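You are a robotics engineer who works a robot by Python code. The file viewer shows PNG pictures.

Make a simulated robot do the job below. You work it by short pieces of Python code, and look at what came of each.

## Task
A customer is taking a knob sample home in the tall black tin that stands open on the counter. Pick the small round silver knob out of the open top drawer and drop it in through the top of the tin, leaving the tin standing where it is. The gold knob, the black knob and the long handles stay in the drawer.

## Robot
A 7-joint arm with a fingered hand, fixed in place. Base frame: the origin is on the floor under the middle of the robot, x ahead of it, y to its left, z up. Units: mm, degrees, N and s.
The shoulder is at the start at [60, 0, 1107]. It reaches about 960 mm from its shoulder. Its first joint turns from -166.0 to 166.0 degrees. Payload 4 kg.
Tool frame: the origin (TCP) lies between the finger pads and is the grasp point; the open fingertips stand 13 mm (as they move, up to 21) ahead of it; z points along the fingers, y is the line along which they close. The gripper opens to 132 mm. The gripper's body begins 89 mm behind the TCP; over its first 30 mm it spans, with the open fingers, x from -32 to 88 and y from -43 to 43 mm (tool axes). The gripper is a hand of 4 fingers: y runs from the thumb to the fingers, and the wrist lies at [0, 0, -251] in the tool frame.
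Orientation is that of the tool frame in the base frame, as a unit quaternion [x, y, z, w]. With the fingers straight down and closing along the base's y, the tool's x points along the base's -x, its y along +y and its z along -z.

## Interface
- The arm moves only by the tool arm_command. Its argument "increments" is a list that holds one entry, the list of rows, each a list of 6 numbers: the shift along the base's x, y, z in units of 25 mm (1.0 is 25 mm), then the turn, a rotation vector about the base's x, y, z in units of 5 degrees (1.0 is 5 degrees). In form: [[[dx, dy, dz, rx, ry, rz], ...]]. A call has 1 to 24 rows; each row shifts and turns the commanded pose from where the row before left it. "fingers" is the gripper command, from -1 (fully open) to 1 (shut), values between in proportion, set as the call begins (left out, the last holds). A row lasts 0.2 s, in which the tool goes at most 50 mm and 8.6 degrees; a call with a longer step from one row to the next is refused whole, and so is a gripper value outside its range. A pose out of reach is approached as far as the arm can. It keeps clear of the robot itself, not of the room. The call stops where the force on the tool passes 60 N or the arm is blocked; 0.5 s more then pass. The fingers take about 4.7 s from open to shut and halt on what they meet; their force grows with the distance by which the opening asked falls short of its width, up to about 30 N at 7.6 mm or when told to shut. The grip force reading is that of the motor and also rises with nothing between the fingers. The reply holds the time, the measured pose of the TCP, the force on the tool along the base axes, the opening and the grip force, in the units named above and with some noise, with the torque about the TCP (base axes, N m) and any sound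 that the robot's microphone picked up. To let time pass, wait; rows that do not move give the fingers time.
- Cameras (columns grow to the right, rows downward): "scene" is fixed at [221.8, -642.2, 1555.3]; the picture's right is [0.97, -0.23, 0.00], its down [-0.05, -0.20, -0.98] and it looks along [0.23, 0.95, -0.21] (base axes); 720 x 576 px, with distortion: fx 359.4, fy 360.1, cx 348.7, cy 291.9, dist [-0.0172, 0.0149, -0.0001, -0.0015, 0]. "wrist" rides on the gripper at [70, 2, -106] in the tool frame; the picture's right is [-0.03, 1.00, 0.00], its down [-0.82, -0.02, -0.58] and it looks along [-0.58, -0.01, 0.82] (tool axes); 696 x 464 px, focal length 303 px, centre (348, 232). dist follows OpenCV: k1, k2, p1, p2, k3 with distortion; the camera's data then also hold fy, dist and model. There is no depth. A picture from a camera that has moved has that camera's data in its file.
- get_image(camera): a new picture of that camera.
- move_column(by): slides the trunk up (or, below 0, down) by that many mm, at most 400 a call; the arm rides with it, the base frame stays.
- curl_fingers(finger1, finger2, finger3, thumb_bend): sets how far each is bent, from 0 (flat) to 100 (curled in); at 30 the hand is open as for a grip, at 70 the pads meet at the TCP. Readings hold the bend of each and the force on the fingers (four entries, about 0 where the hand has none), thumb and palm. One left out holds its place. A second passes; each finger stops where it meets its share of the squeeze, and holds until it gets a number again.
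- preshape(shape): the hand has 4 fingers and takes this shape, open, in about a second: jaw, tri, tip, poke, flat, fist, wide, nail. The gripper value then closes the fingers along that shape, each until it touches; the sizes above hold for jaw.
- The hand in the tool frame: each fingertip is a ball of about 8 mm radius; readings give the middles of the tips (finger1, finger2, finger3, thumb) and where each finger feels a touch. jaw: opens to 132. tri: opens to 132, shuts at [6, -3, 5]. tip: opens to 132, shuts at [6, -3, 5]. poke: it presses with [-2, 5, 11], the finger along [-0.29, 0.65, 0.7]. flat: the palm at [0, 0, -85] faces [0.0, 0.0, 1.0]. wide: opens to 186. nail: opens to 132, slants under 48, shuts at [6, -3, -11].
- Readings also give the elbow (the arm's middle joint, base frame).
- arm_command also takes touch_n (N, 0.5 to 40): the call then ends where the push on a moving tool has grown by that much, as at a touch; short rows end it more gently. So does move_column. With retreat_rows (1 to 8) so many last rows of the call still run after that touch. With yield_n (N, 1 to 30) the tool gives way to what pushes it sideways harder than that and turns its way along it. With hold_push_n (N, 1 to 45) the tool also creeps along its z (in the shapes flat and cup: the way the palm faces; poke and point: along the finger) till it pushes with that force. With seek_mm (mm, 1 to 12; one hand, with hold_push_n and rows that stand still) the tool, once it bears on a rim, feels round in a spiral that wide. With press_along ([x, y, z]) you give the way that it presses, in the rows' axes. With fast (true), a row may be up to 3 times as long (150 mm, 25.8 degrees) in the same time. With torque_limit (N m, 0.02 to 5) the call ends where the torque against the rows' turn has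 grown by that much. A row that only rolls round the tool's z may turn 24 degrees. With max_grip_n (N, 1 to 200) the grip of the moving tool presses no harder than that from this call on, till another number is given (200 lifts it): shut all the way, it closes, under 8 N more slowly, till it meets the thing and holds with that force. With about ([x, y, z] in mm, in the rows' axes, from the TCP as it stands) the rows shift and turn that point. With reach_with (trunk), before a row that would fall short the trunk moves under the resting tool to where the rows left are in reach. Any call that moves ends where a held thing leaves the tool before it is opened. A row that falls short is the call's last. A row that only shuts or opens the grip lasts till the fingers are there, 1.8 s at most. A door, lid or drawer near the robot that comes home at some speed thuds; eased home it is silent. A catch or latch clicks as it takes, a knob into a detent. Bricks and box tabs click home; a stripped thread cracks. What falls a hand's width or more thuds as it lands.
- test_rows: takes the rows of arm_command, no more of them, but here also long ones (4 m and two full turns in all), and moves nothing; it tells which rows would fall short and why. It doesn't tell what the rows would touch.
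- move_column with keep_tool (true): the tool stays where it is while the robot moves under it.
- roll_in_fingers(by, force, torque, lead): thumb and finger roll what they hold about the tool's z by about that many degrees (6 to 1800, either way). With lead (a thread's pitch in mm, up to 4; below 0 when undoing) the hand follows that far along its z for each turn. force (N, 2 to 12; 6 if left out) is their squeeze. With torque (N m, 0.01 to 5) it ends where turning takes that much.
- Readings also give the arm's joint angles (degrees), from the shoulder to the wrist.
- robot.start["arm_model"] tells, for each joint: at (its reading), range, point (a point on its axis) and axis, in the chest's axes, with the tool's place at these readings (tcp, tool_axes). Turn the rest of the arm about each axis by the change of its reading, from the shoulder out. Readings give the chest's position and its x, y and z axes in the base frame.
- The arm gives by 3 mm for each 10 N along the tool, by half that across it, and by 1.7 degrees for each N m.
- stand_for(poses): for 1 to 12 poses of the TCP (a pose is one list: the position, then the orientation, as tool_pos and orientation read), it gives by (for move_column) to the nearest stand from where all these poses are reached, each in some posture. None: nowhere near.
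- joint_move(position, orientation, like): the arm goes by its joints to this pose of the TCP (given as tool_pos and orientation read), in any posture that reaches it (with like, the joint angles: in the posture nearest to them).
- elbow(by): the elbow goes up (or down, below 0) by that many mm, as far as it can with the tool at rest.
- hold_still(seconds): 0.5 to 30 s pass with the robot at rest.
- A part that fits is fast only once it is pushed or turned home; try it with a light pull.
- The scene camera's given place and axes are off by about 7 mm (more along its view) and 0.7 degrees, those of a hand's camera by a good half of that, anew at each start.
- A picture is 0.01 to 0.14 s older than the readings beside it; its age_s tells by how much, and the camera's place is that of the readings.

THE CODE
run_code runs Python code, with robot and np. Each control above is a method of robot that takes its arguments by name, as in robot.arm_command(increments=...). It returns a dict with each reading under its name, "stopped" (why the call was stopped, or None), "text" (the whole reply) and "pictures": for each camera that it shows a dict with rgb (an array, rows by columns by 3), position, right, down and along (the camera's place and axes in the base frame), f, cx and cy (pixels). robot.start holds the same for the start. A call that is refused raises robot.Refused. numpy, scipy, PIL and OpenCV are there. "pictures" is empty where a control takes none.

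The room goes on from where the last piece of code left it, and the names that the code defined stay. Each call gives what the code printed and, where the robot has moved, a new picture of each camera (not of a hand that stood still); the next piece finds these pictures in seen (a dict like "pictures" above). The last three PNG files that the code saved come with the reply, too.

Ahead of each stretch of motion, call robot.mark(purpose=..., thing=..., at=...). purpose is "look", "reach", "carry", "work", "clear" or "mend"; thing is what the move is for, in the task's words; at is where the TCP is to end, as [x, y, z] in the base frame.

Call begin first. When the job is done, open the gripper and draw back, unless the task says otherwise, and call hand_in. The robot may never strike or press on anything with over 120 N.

Request:
begin()

```text
The code runs in /workdir/runs/start0.
t: 0.0
tool_pos: [229.1, 248.8, 1391.7]
orientation: [0.0, 1.0, 0.0, 0.0]
force: [-0.2, 0.5, -0.4]
ft_torque: [0.0, -0.03, -0.02]
gripper_width: 132.2
grip_force: 0.1
shape: jaw
bend: [30.0, 30.0, 30.0, 30.0]
finger forces: [0.1, 0.0, 0.0, 0.0, 0.0, 0.0]
fingertips: [[17.5, 74.4, 4.6], [-18.0, 74.5, 5.5], [-18.0, -74.5, 4.3], [18.1, -74.3, 4.9]]
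joint angles: [-19.2, -4.7, 32.3, 70.5, 2.7, 113.4, -37.5]
elbow: [55.1, 18.4, 1475.7]
trunk travel left (down, up): [-552.0, 38.0]
chest position: [1.5, 0.1, 1106.3]
chest axes: [[1.0, -0.0002, -0.0001], [0.0002, 1.0, -0.0001], [0.0001, 0.0001, 1.0]]
at 0 s; pictures: scene, wrist
```

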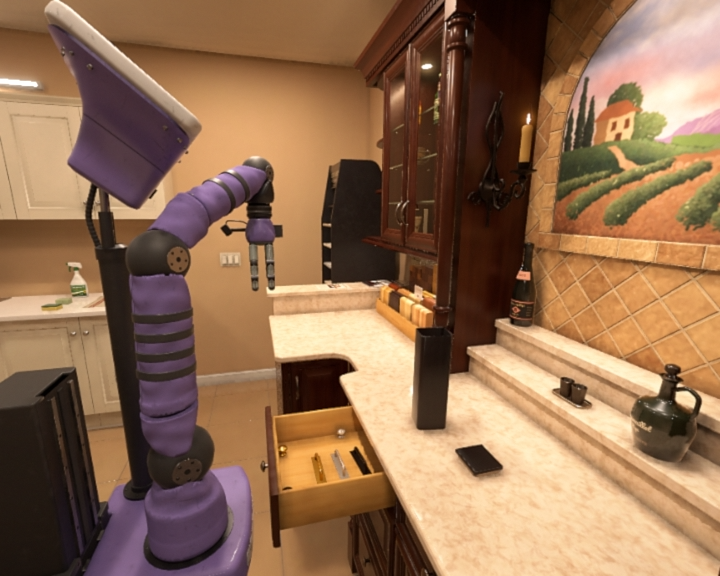

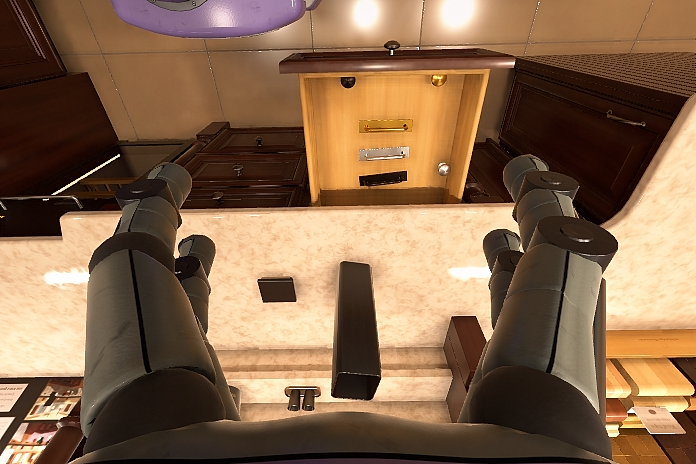

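```python
from PIL import Image
import cv2
S=robot.start
print(S.keys())
for c,p in S['pictures'].items():
    print(c,{k:v for k,v in p.items() if k!='rgb'})
print(S['arm_model'])
def crop(p,box,s,name):
    im=Image.fromarray(p['rgb']).crop(box)
    im=im.resize((int(im.width*s),int(im.height*s)),Image.BICUBIC); im.save(name)
crop(S['pictures']['scene'],(250,380,410,550),6,'a.png')
crop(S['pictures']['wrist'],(270,30,530,230),4,'b.png')
crop(S['pictures']['scene'],(380,300,520,490),5,'c.png')
```

```text
dict_keys(['stopped', 'text', 't', 'tool_pos', 'orientation', 'force', 'ft_torque', 'gripper_width', 'grip_force', 'shape', 'bend', 'finger forces', 'fingertips', 'joint angles', 'elbow', 'trunk travel left (down, up)', 'chest position', 'chest axes', 'pictures', 'arm_model'])
scene {'position': array([ 221.8, -642.2, 1555.3]), 'right': array([ 0.973 , -0.2309,  0.    ]), 'down': array([-0.0485, -0.2044, -0.9777]), 'along': array([ 0.2258,  0.9513, -0.2101]), 'f': 359.4, 'cx': 348.7, 'cy': 291.9, 'fy': 360.1, 'dist': array([-0.0172,  0.0149, -0.0001, -0.0015,  0.    ]), 'model': 'radial', 'age_s': 0.06}
wrist {'position': array([ 159.9,  250.3, 1497.6]), 'right': array([0.0245, 0.9997, 0.001 ]), 'down': array([ 0.8155, -0.0205,  0.5784]), 'along': array([ 0.5783, -0.0134, -0.8158]), 'f': 302.7, 'cx': 348.0, 'cy': 232.0, 'age_s': 0.032}
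{'at': [-19.18, -4.67, 32.27, 70.49, 2.72, 113.44, -37.54], 'range': [[-164.0, 164.0], [-84.0, 118.0], [-147.0, 147.0], [2.0, 147.0], [-164.0, 164.0], [-115.0, 115.0], [-172.0, 172.0]], 'point': [[59.9, -0.1, -165.4], [59.9, -0.1, 0.2], [51.4, -3.1, 110.7], [54.7, 19.3, 371.2], [103.4, 85.5, 447.6], [229.0, 248.9, 537.0], [229.0, 248.9, 467.0]], 'axis': [[0.0001, 0.0001, -1.0], [-0.3285, 0.9445, 0.0], [-0.0769, -0.0268, 0.9967], [-0.7804, 0.6238, -0.0435], [0.5592, 0.7274, 0.3978], [-0.7928, 0.6095, 0.0001], [0.0, 0.0001, -1.0]], 'slides': [False, False, False, False, False, False, False], 'tcp': [229.0, 248.9, 285.6], 'tool_axes': [[-1.0, 0.0002, 0.0], [0.0002, 1.0, 0.0001], [0.0, 0.0001, -1.0]]}
at 0 s; pictures: a.png, b.png, c.png
```

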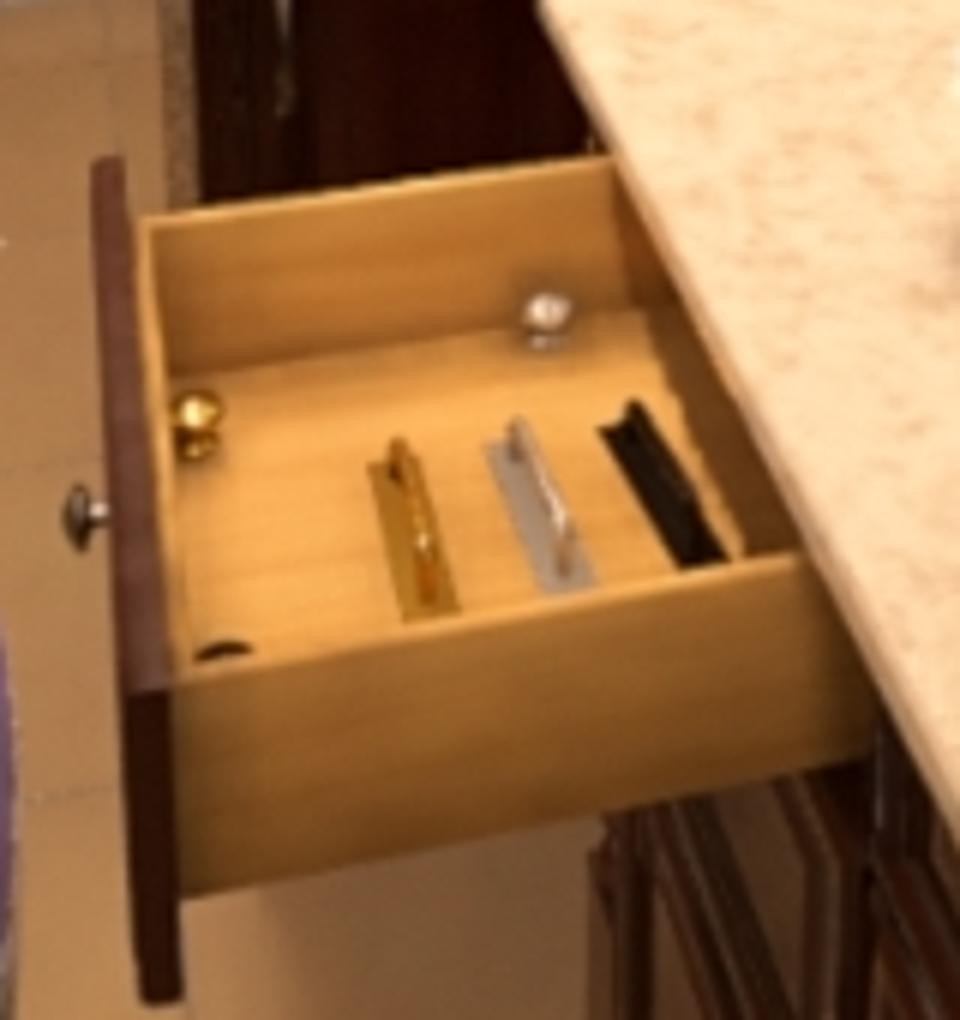

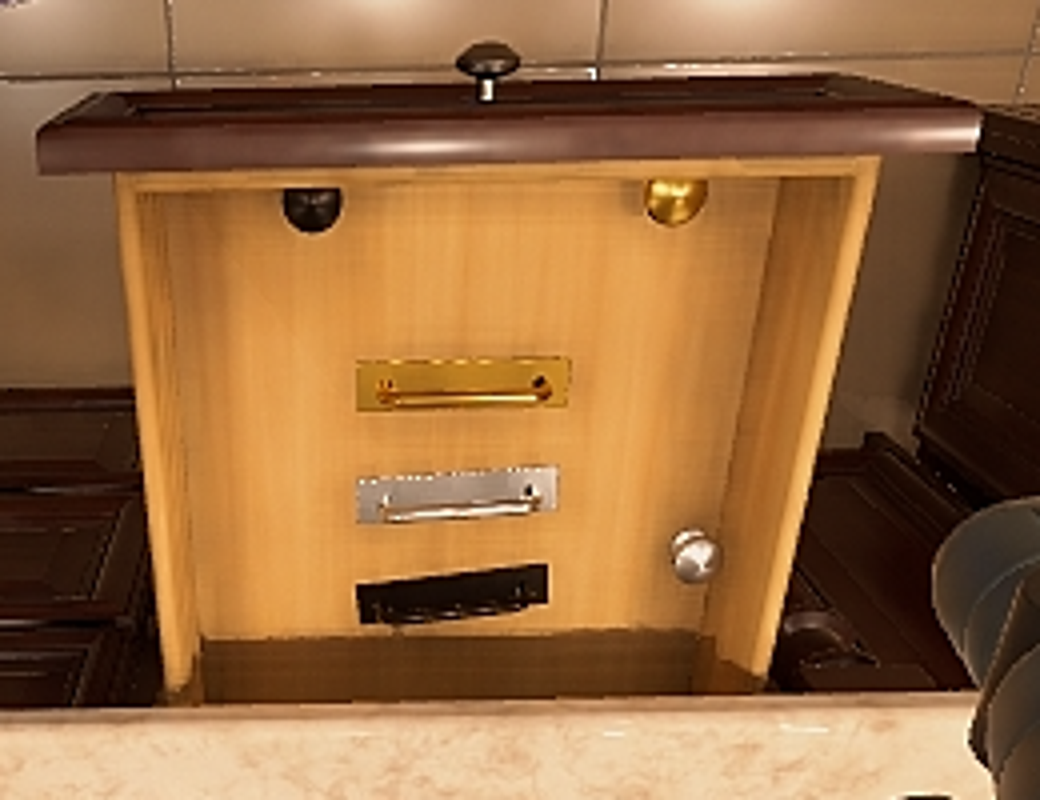

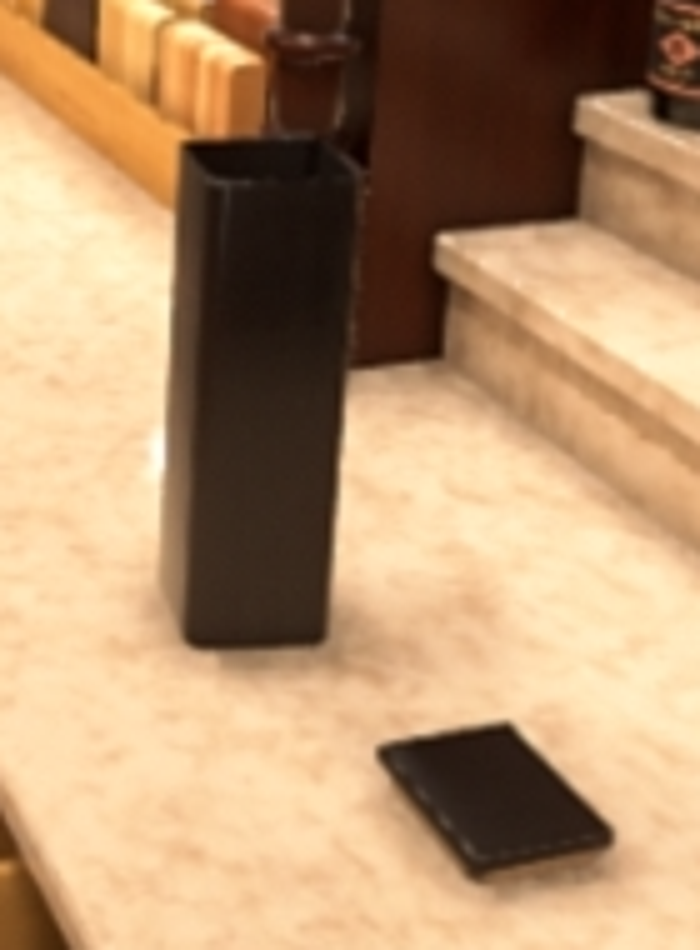

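```python
sc=S['pictures']['scene']; w0=S['pictures']['wrist']
def ray(p,u,v):
    if 'dist' in p:
        K=np.array([[p['f'],0,p['cx']],[0,p['fy'],p['cy']],[0,0,1]])
        x,y=cv2.undistortPoints(np.array([[[u,v]]],float),K,np.array(p['dist']))[0,0]
    else:
        x=(u-p['cx'])/p['f']; y=(v-p['cy'])/p['f']
    d=np.array(p['right'])*x+np.array(p['down'])*y+np.array(p['along'])
    return np.array(p['position'],float),d/np.linalg.norm(d)
def tri(*obs):
    A=np.zeros((3,3));b=np.zeros(3);R=[ray(*o) for o in obs]
    for o,d in R:
        M=np.eye(3)-np.outer(d,d);A+=M;b+=M@o
    X=np.linalg.solve(A,b)
    return X.round(1),[round(float(np.linalg.norm(np.cross(X-o,d))),1) for o,d in R]
def onz(p,u,v,z):
    o,d=ray(p,u,v);return (o+d*(z-o[2])/d[2]).round(1)
def proj(p,X):
    d=np.array(X,float)-p['position'];x=d@p['right']/(d@p['along']);y=d@p['down']/(d@p['along'])
    if 'dist' in p:
        k1,k2,p1,p2,k3=p['dist'];r=x*x+y*y;k=1+k1*r+k2*r*r
        x,y=x*k+2*p1*x*y+p2*(r+2*x*x),y*k+p1*(r+2*y*y)+2*p2*x*y
    return np.array([p['cx']+p['f']*x,p['cy']+p.get('fy',p['f'])*y])
A=lambda x,y:(sc,250+x/6-.5,380+y/6-.5)
B=lambda x,y:(w0,270+x/4-.5,30+y/4-.5)
C=lambda x,y:(sc,380+x/5-.5,300+y/5-.5)
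print('silver',tri(A(547,312),B(697,560)))
print('gold',tri(A(197,411),B(676,197)))
print('drawer knob',tri(A(78,515),B(488,60)))
print('drawer top front-left inner',tri(A(152,230),B(857,176)))
print('drawer top front-left outer',tri(A(138,217),B(880,157)))
print('drawer top front-right outer',tri(A(170,690),B(116,173)))
print('gold plate',tri(A(367,465),B(571,357)),)
print('silver plate',tri(A(486,445),B(559,465)),)
print('black plate',tri(A(597,429),B(548,564)),)
crop(w0,(240,240,420,420),5,'a.png')
crop(w0,(420,145,480,215),14,'b.png')
crop(sc,(320,400,370,450),18,'c.png')
```

```text
silver (array([463. , 476.2, 805.7]), [5.5, 5.5])
gold (array([259.8, 434.8, 801.8]), [8.5, 8.5])
drawer knob (array([196. , 331.5, 824.6]), [7.8, 7.8])
drawer top front-left inner (array([240.9, 495.2, 879.4]), [8.7, 8.7])
drawer top front-left outer (array([233.2, 501.8, 884.5]), [8.3, 8.3])
drawer top front-right outer (array([234.6, 156.2, 866.2]), [7.1, 7.1])
gold plate (array([345.8, 392.1, 783.7]), [6.4, 6.4])
silver plate (array([409.8, 390.9, 785.5]), [4.7, 4.7])
black plate (array([472.5, 389.6, 786.4]), [5.0, 5.0])
at 0 s; pictures: a.png, b.png, c.png
```

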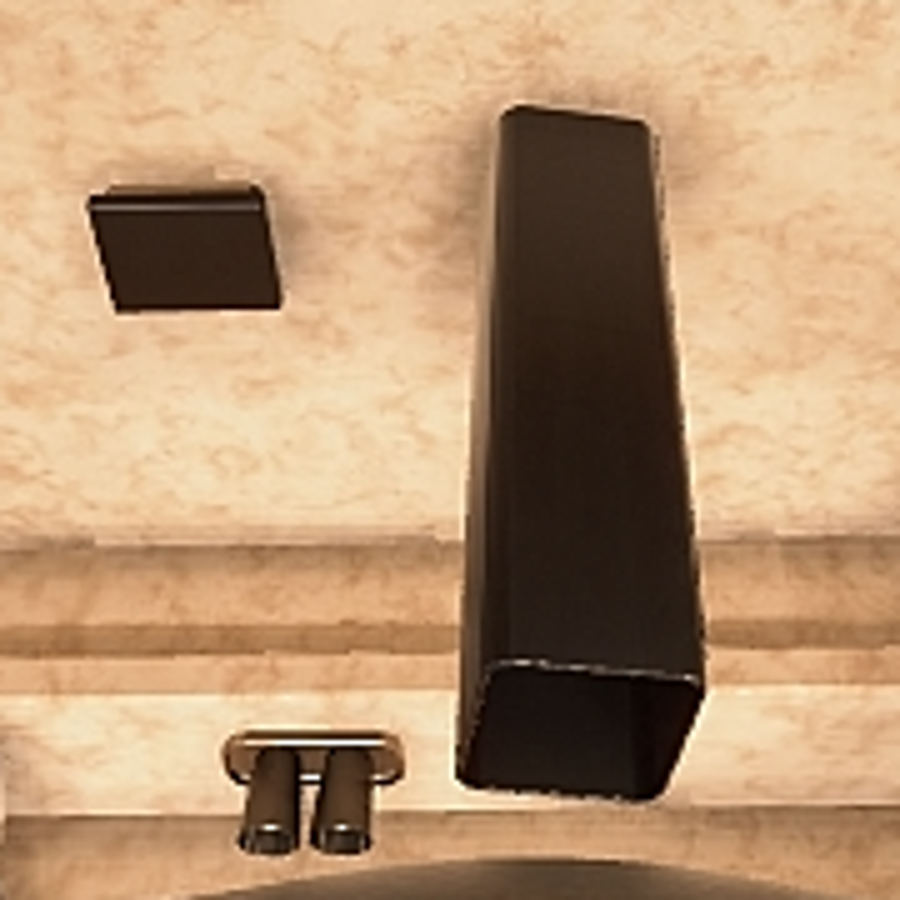

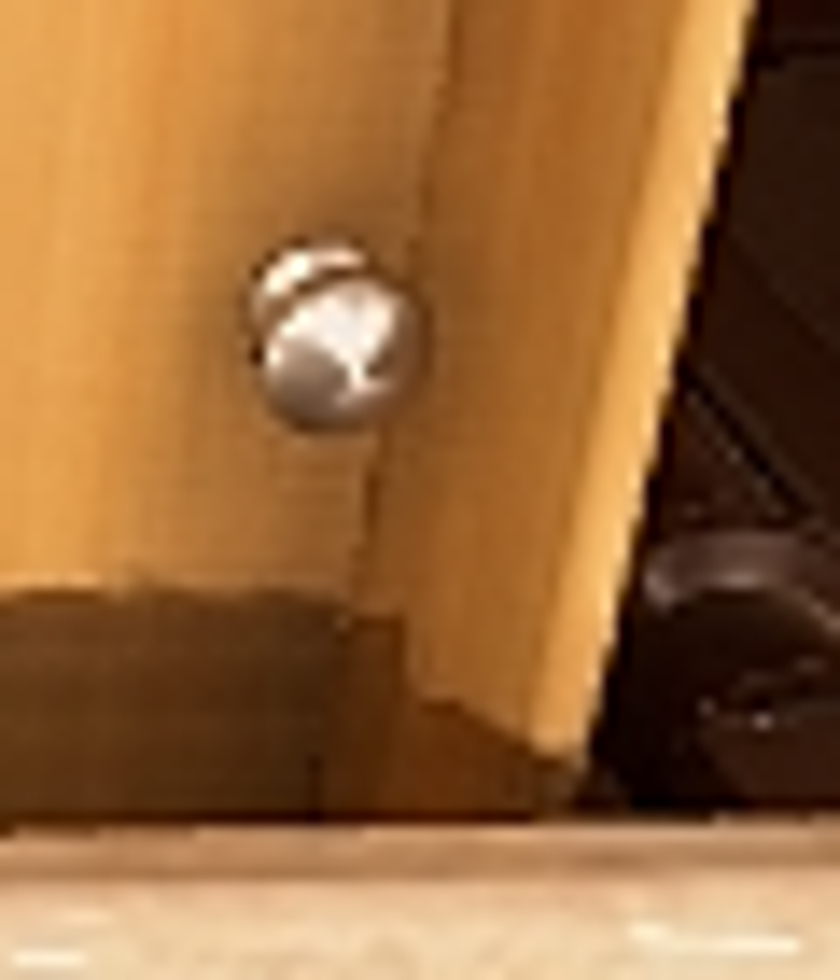

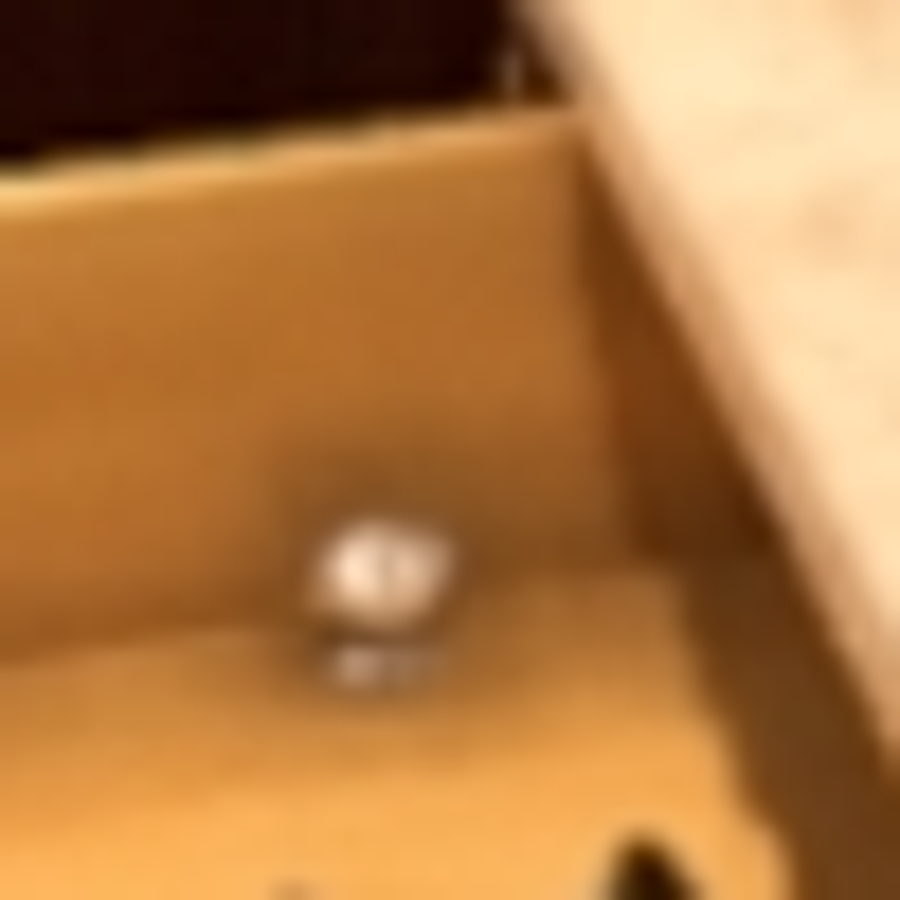

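```python
D=lambda x,y:(w0,240+x/5-.5,240+y/5-.5)
E=lambda x,y:(w0,420+x/14-.5,145+y/14-.5)
print('tin near-right top',tri(C(210,186),D(490,660)))
print('tin near-left top',tri(C(180,142),D(706,680)))
print('tin far-left top',tri(C(325,135),D(660,802)))
print('tin far-right top',tri(C(362,178),D(455,785)))
print('tin near-right bottom',tri(C(186,648),D(505,103)))
print('lid',tri(C(376,750),D(262,203)),tri(C(512,722),D(283,308)),tri(C(616,835),D(115,312)),tri(C(472,866),D(88,207)))
for z in (775,782,790):
    print(z,'knob base',onz(*E(318,305),z+3),'wall foot',onz(*E(425,200),z),onz(*E(362,560),z),onz(*B(778,180),z),'right wall foot',onz(*B(168,195),z),onz(*B(200,630),z))
    print('head',onz(*E(345,352),z+24),onz(*E(262,352),z+24),onz(*E(430,352),z+24))
for z in (865,875,885):
    print(z,'wall top inner',onz(*E(530,740),z),onz(*E(690,0),z),'outer',onz(*E(585,740),z),onz(*E(755,0),z), 'right', onz(*B(135,195),z),onz(*B(180,680),z))
for z in (910,920,930):
    print(z,'counter edge',onz(*E(400,822),z),onz(*B(100,710),z),onz(*A(545,10),z),onz(*A(955,850),z))
```

```text
tin near-right top (array([ 631.4,  222. , 1227.6]), [1.5, 1.5])
tin near-left top (array([ 644.3,  292.9, 1229. ]), [2.2, 2.2])
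tin far-left top (array([ 730.1,  279.7, 1229. ]), [4.2, 4.2])
tin far-right top (array([ 713.6,  206. , 1229.1]), [3.4, 3.4])
tin near-right bottom (array([630.6, 221.4, 947.7]), [0.5, 0.5])
lid (array([683.8,  99.6, 957.1]), [0.8, 0.8]) (array([762.8, 100.5, 957.6]), [1.8, 1.8]) (array([762.8,  12.1, 956.9]), [0.7, 0.7]) (array([685.8,  12.7, 955.3]), [1.0, 1.0])
775 knob base [472.6 481.4 778. ] wall foot [454.4 498.4 775. ] [525.3 498.6 775. ] [265.6 496.5 775. ] right wall foot [264.8 169.9 775. ] [524.3 166.6 775. ]
head [472.4 480.8 799. ] [472.  466.1 799. ] [472.8 495.8 799. ]
782 knob base [469.5 479.1 785. ] wall foot [451.5 495.9 782. ] [521.7 496.2 782. ] [264.6 494.1 782. ] right wall foot [263.8 170.6 782. ] [520.7 167.4 782. ]
head [469.3 478.5 806. ] [468.9 464.  806. ] [469.6 493.3 806. ]
790 knob base [466.  476.6 793. ] wall foot [448.2 493.2 790. ] [517.7 493.4 790. ] [263.5 491.4 790. ] right wall foot [262.6 171.5 790. ] [516.7 168.3 790. ]
head [465.7 475.8 814. ] [465.3 461.5 814. ] [466.1 490.5 814. ]
865 wall top inner [514.2 501.5 865. ] [386.7 502.3 865. ] outer [514.5 510.8 865. ] [387.  512.2 865. ] right [251.4 164.3 865. ] [511.5 162.5 865. ]
875 wall top inner [508.6 497.5 875. ] [383.2 498.3 875. ] outer [508.9 506.7 875. ] [383.4 508.  875. ] right [249.9 165.7 875. ] [506.  163.9 875. ]
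885 wall top inner [503.  493.6 885. ] [379.6 494.3 885. ] outer [503.3 502.6 885. ] [379.8 503.9 885. ] right [248.5 167.1 885. ] [500.4 165.3 885. ]
910 counter edge [503.4 465.7 910. ] [504.5 122.1 910. ] [494.3 649.1 910. ] [498.6 -38.9 910. ]
920 counter edge [497.5 462.  920. ] [498.7 124.3 920. ] [490.1 629.1 920. ] [494.3 -48.2 920. ]
930 counter edge [491.7 458.3 930. ] [492.8 126.5 930. ] [485.9 609.1 930. ] [490.  -57.6 930. ]
at 0 s; pictures: none, as the robot has not moved
```

```python
from scipy.spatial.transform import Rotation as Rot
R0=Rot.from_quat(S['orientation']).as_matrix(); P0=np.array(S['tool_pos'])
for t in S['fingertips']:
    print(t,proj(w0,P0+R0@np.array(t)).round(1),proj(sc,P0+R0@np.array(t)).round(1))
def ontoolx(p,u,v,x,R,P):
    o,d=ray(p,u,v);o=R.T@(o-P);d=R.T@d
    return (o+d*(x-o[0])/d[0]).round(1)
for x in (28,30,32,34):
    print(x,ontoolx(w0,576,232,x,R0,P0),ontoolx(w0,551,180,x,R0,P0),ontoolx(w0,143,188,x,R0,P0),'f2',ontoolx(w0,515,257,x-36,R0,P0),ontoolx(w0,183,263,x-36,R0,P0))
crop(w0,(440,130,660,464),3,'a.png')
crop(sc,(210,150,300,300),7,'b.png')
```

```text
[17.5, 74.4, 4.6] [536.2 172.9] [260.7 279.6]
[-18.0, 74.5, 5.5] [509.8 243.2] [274.4 279.4]
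[-18.0, -74.5, 4.3] [189.6 251.1] [276.6 290.2]
[18.1, -74.3, 4.9] [161.2 179.8] [260.3 291.2]
28 [ 28.   52.6 -49.6] [ 28.   61.4 -23. ] [ 28.  -62.4 -22.2] f2 [ -8.   64.3 -16. ] [ -8.  -65.2 -15.8]
30 [ 30.   50.1 -52.4] [ 30.   58.5 -27.1] [ 30.  -59.3 -26.2] f2 [ -6.   62.7 -18.3] [ -6.  -63.5 -18.1]
32 [ 32.   47.6 -55.1] [ 32.   55.5 -31.1] [ 32.  -56.2 -30.3] f2 [ -4.   61.1 -20.7] [ -4.  -61.8 -20.4]
34 [ 34.   45.1 -57.8] [ 34.   52.6 -35.1] [ 34.  -53.1 -34.4] f2 [ -2.   59.4 -23. ] [ -2.  -60.  -22.8]
at 0 s; pictures: a.png, b.png
```

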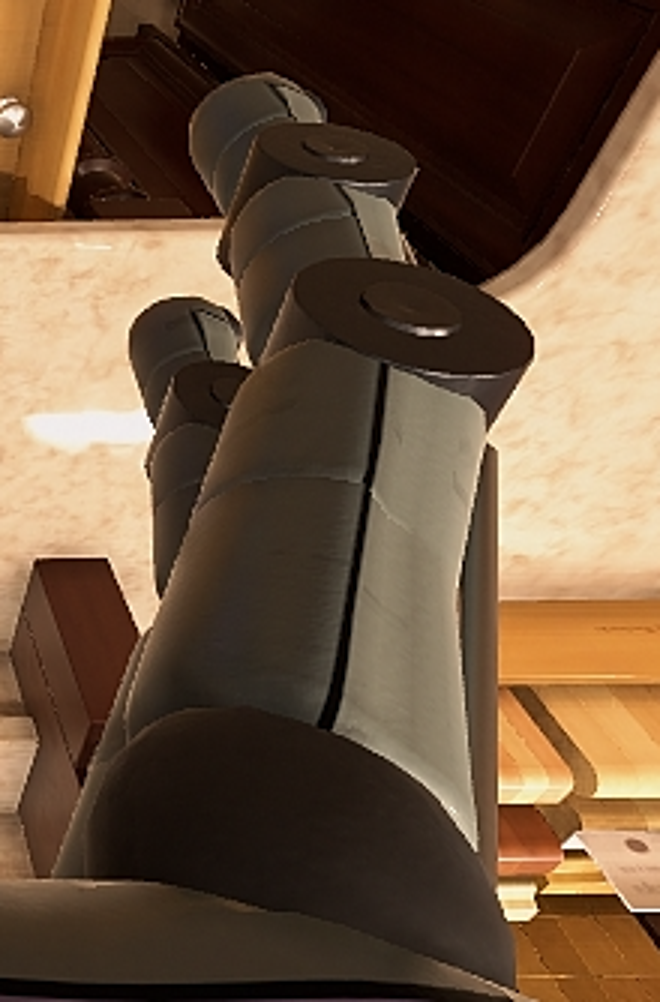

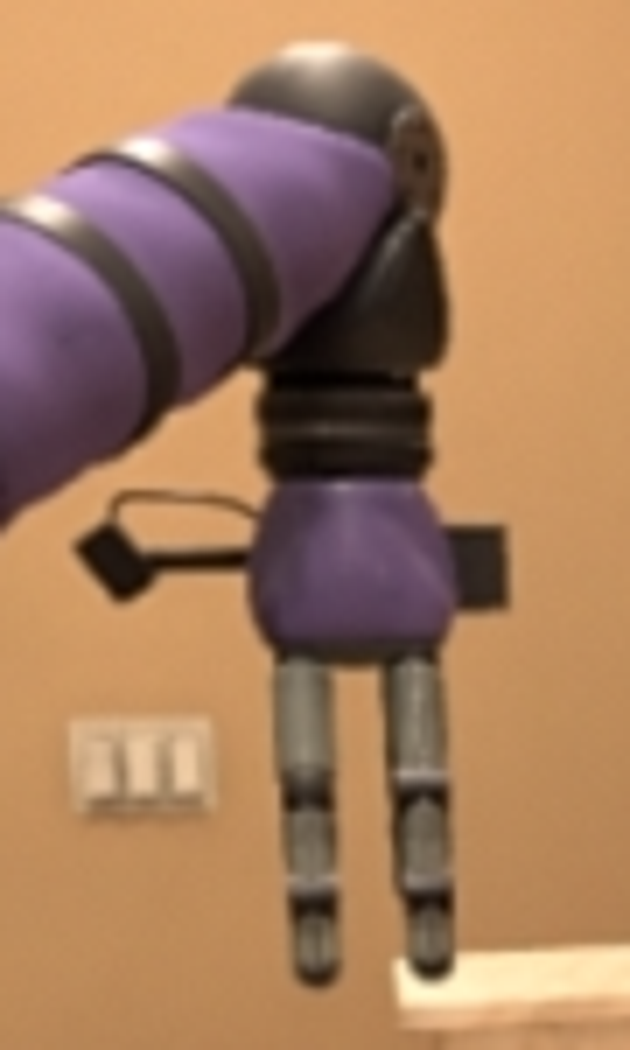

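```python
from scipy.spatial.transform import Slerp
from scipy.interpolate import CubicSpline
def ori(phi,th):
    z=np.array([np.tan(np.radians(phi)),np.tan(np.radians(th)),-1]);z/=np.linalg.norm(z)
    y=np.array([-np.cos(np.radians(phi)),0,-np.sin(np.radians(phi))])
    return np.c_[np.cross(y,z),y,z]
def rows_from(Ps,Rs):
    out=[]
    for i in range(1,len(Ps)):
        out.append([float(v) for v in np.r_[(Ps[i]-Ps[i-1])/25,Rot.from_matrix(Rs[i]@Rs[i-1].T).as_rotvec(degrees=True)/5]])
    return out
def ease(n,a=0.3):
    t=(np.arange(n)+.5)/n;v=np.minimum(1,np.minimum(t,1-t)/a);s=np.r_[0,np.cumsum(v)];return s/s[-1]
def line(Pa,Ra,Pb,Rb,n):
    s=ease(n);sl=Slerp([0,1],Rot.from_matrix([Ra,Rb]))
    return rows_from([Pa+(Pb-Pa)*k for k in s],[sl(min(1,k)).as_matrix() for k in s])
K=np.array([468,478,806.])
Rg=ori(20,7)
Pg=K-Rg@np.array([-18,0,10])
Ppre=Pg-Rg[:,2]*135+np.array([-15,-8,0])
print(Pg,Ppre)
rows=line(P0,R0,Ppre,Rg,18)
print(np.abs(rows).max(0))
print(robot.test_rows(increments=[rows])['text'])
for ph,th in ((20,7),(25,9),(30,10),(35,12),(40,14)):
    Rd=ori(ph,th);Pd=np.array([680,250,1262])-Rd@np.array([-18,0,10])
    print(ph,robot.stand_for(poses=[list(Pg)+list(Rot.from_matrix(Rg).as_quat()),list(Pd)+list(Rot.from_matrix(Rd).as_quat())])['text'])
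```

```text
[465.30797763 458.9724359  813.39627068] [404.4395602  435.4988258  939.41871183]
[0.55532764 0.5913042  1.43244514 0.16773735 0.33006891 1.42591151]
every row is in reach
fingertips at the last pose, as now bent (base frame): [[338.0, 419.0, 908.0], [336.0, 454.0, 912.0], [475.0, 454.0, 963.0], [477.0, 419.0, 959.0]]
20 by: None
25 by: None
30 by: 0.0
35 by: 0.0
40 by: 0.0
at 0 s; pictures: scene, wrist
```

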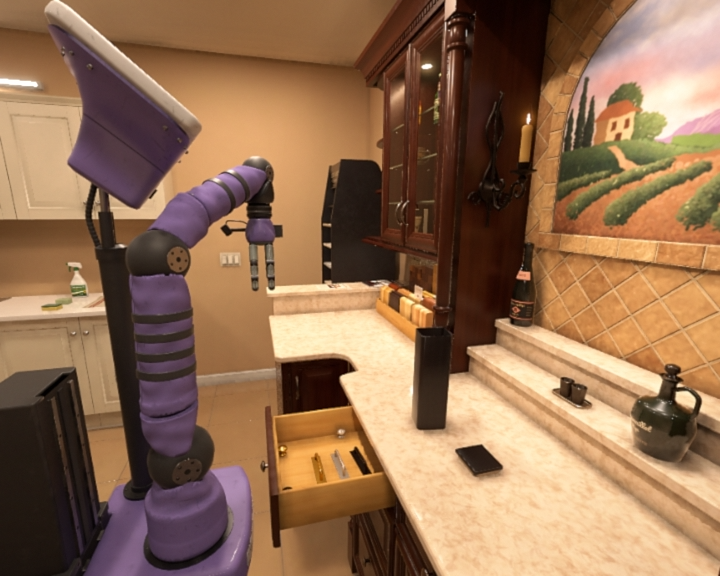

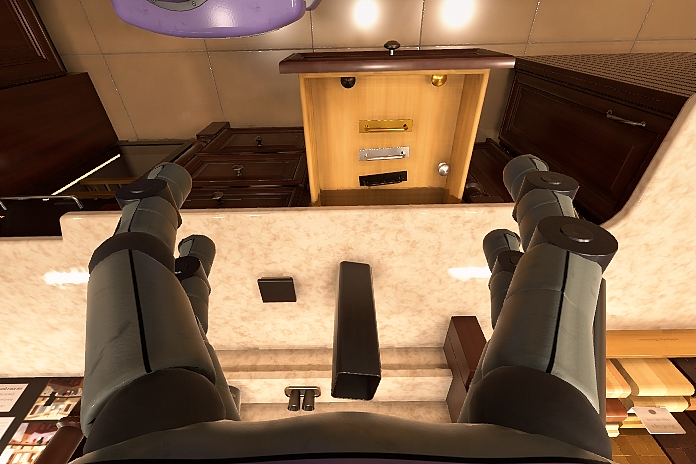

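```python
robot.mark(purpose="reach",thing="small round silver knob",at=[float(v) for v in Pg.round()])
r=robot.arm_command(increments=[rows],fingers=0.27)
print(r['text'])
r1=r
Pc,Rc=Ppre.copy(),Rg.copy()
```

```text
t: 4.0
tool_pos: [405.0, 436.2, 938.0]
orientation: [0.701, -0.69, 0.084, -0.16]
force: [0.5, -0.1, 0.4]
ft_torque: [0.02, -0.04, 0.0]
gripper_width: 47.9
grip_force: 0.1
shape: jaw
bend: [56.0, 56.0, 56.0, 55.0]
finger forces: [0.1, 0.0, 0.1, 0.0, 0.1, 0.0]
fingertips: [[17.6, 31.7, 5.3], [-18.7, 31.1, 5.5], [-18.2, -31.7, 5.3], [17.9, -30.4, 5.0]]
joint angles: [-35.4, 37.0, 29.9, 104.6, -55.1, 38.3, -79.9]
elbow: [250.3, 157.6, 1381.2]
joints allow a turn about the tool's z of: [350.0, -100.0]
trunk travel left (down, up): [-552.0, 38.0]
chest position: [1.6, 0.1, 1106.3]
chest axes: [[1.0, -0.0002, -0.0002], [0.0002, 1.0, -0.0001], [0.0002, 0.0001, 1.0]]
at 4 s; pictures: scene, wrist
```

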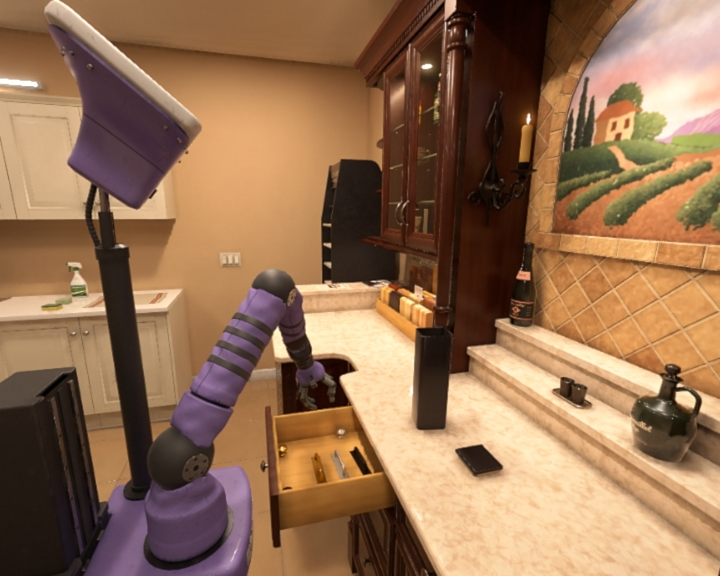

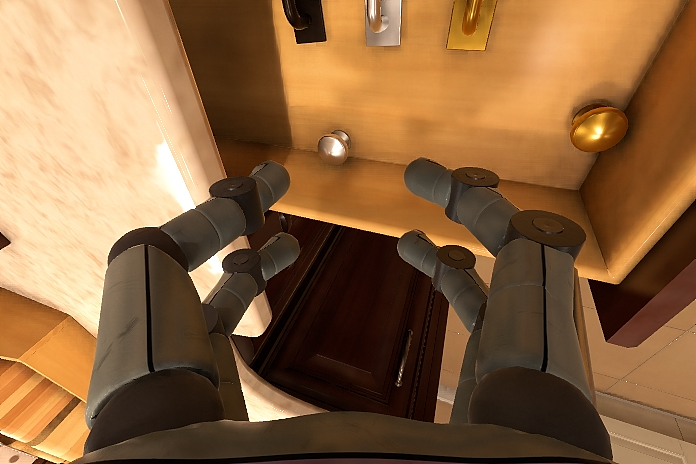

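```python
w1=seen['wrist'];s1=seen['scene']
print({k:v for k,v in w1.items() if k!='rgb'})
crop(w1,(170,0,430,240),4,'a.png')
crop(w1,(430,0,696,350),3,'b.png')
crop(s1,(270,340,390,460),8,'c.png')
print(proj(w1,K))
```

```text
{'position': array([ 370.3,  354.2, 1031.1]), 'right': array([-0.9405,  0.0284, -0.3386]), 'down': array([-0.2053,  0.7466,  0.6328]), 'along': array([ 0.2707,  0.6647, -0.6964]), 'f': 302.7, 'cx': 348.0, 'cy': 232.0, 'age_s': 0.046}
[334.14510479 152.10905504]
at 4 s; pictures: a.png, b.png, c.png
```

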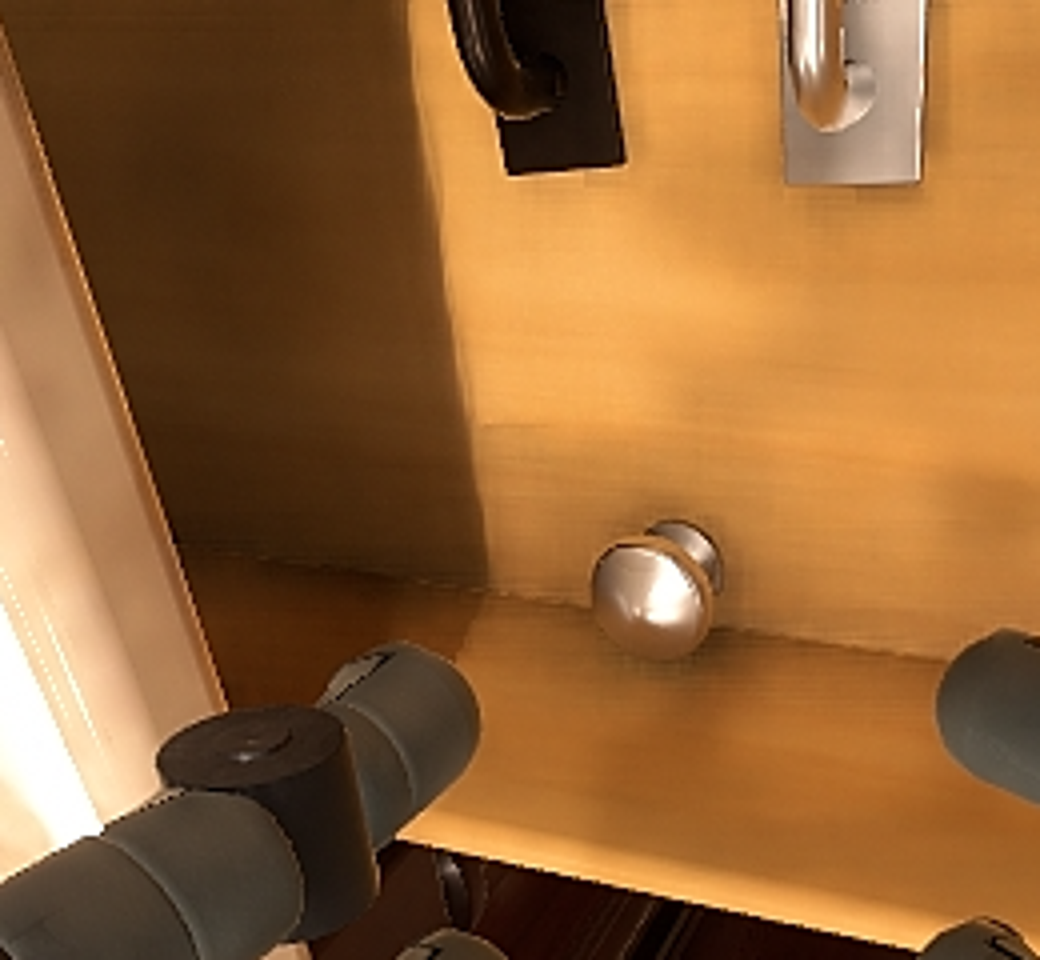

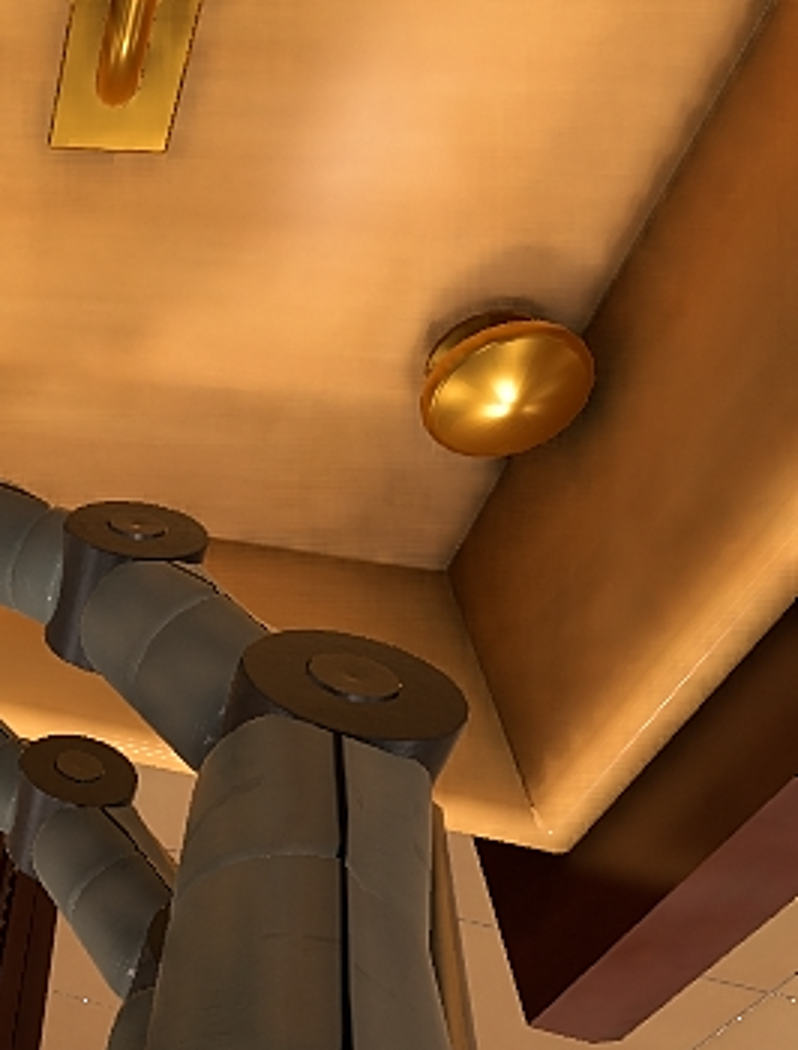

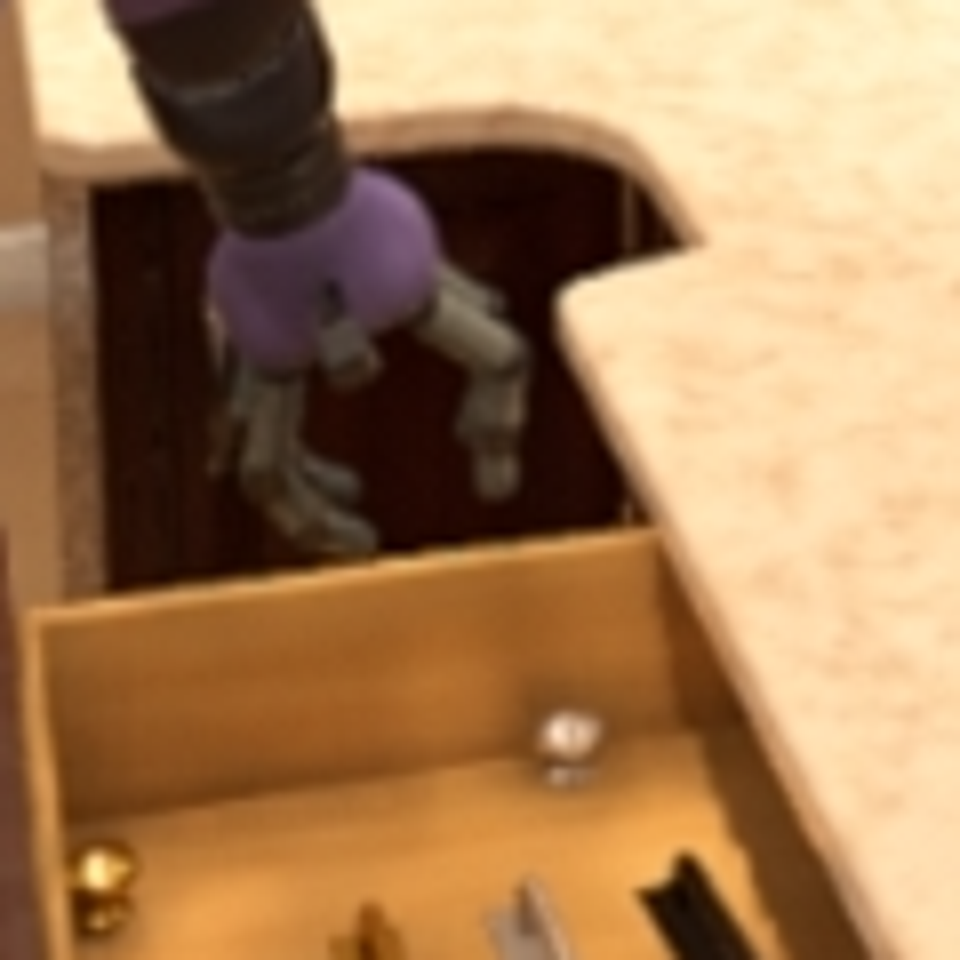

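```python
from PIL import ImageDraw
R1=Rot.from_quat(r1['orientation']).as_matrix();P1=np.array(r1['tool_pos'])
def sph_outline(p,X,rad,n=60):
    d=np.array(X)-p['position'];L=np.linalg.norm(d);d/=L
    a=np.cross(d,[1,0.3,0.1]);a/=np.linalg.norm(a);b=np.cross(d,a)
    c=p['position']+d*(L-rad*rad/L);rr=rad*np.sqrt(1-(rad/L)**2)
    return [proj(p,c+rr*(a*np.cos(t)+b*np.sin(t))) for t in np.linspace(0,2*np.pi,n)]
def over(p,box,s,name,polys):
    im=Image.fromarray(p['rgb']).crop(box);im=im.resize((int(im.width*s),int(im.height*s)),Image.BICUBIC)
    dr=ImageDraw.Draw(im)
    for pl in polys:
        dr.line([((u+.5-box[0])*s,(v+.5-box[1])*s) for u,v in pl],fill=(0,255,0),width=1)
    im.save(name)
tips1=np.array([[18,31.6,5.2],[-18,31.6,5.2],[-18,-31.6,5.2],[18,-31.6,5.2]])
over(w1,(235,120,465,285),5,'a.png',[sph_outline(w1,P1+R1@t,8) for t in tips1])
tips0=np.array([[18,74.3,5],[-18,74.3,5],[-18,-74.3,5],[18,-74.3,5]])
over(w0,(120,140,240,290),6,'b.png',[sph_outline(w0,P0+R0@t,8) for t in tips0])
over(w0,(470,140,590,290),6,'c.png',[sph_outline(w0,P0+R0@t,8) for t in tips0])
```

```text
at 4 s; pictures: a.png, b.png, c.png
```

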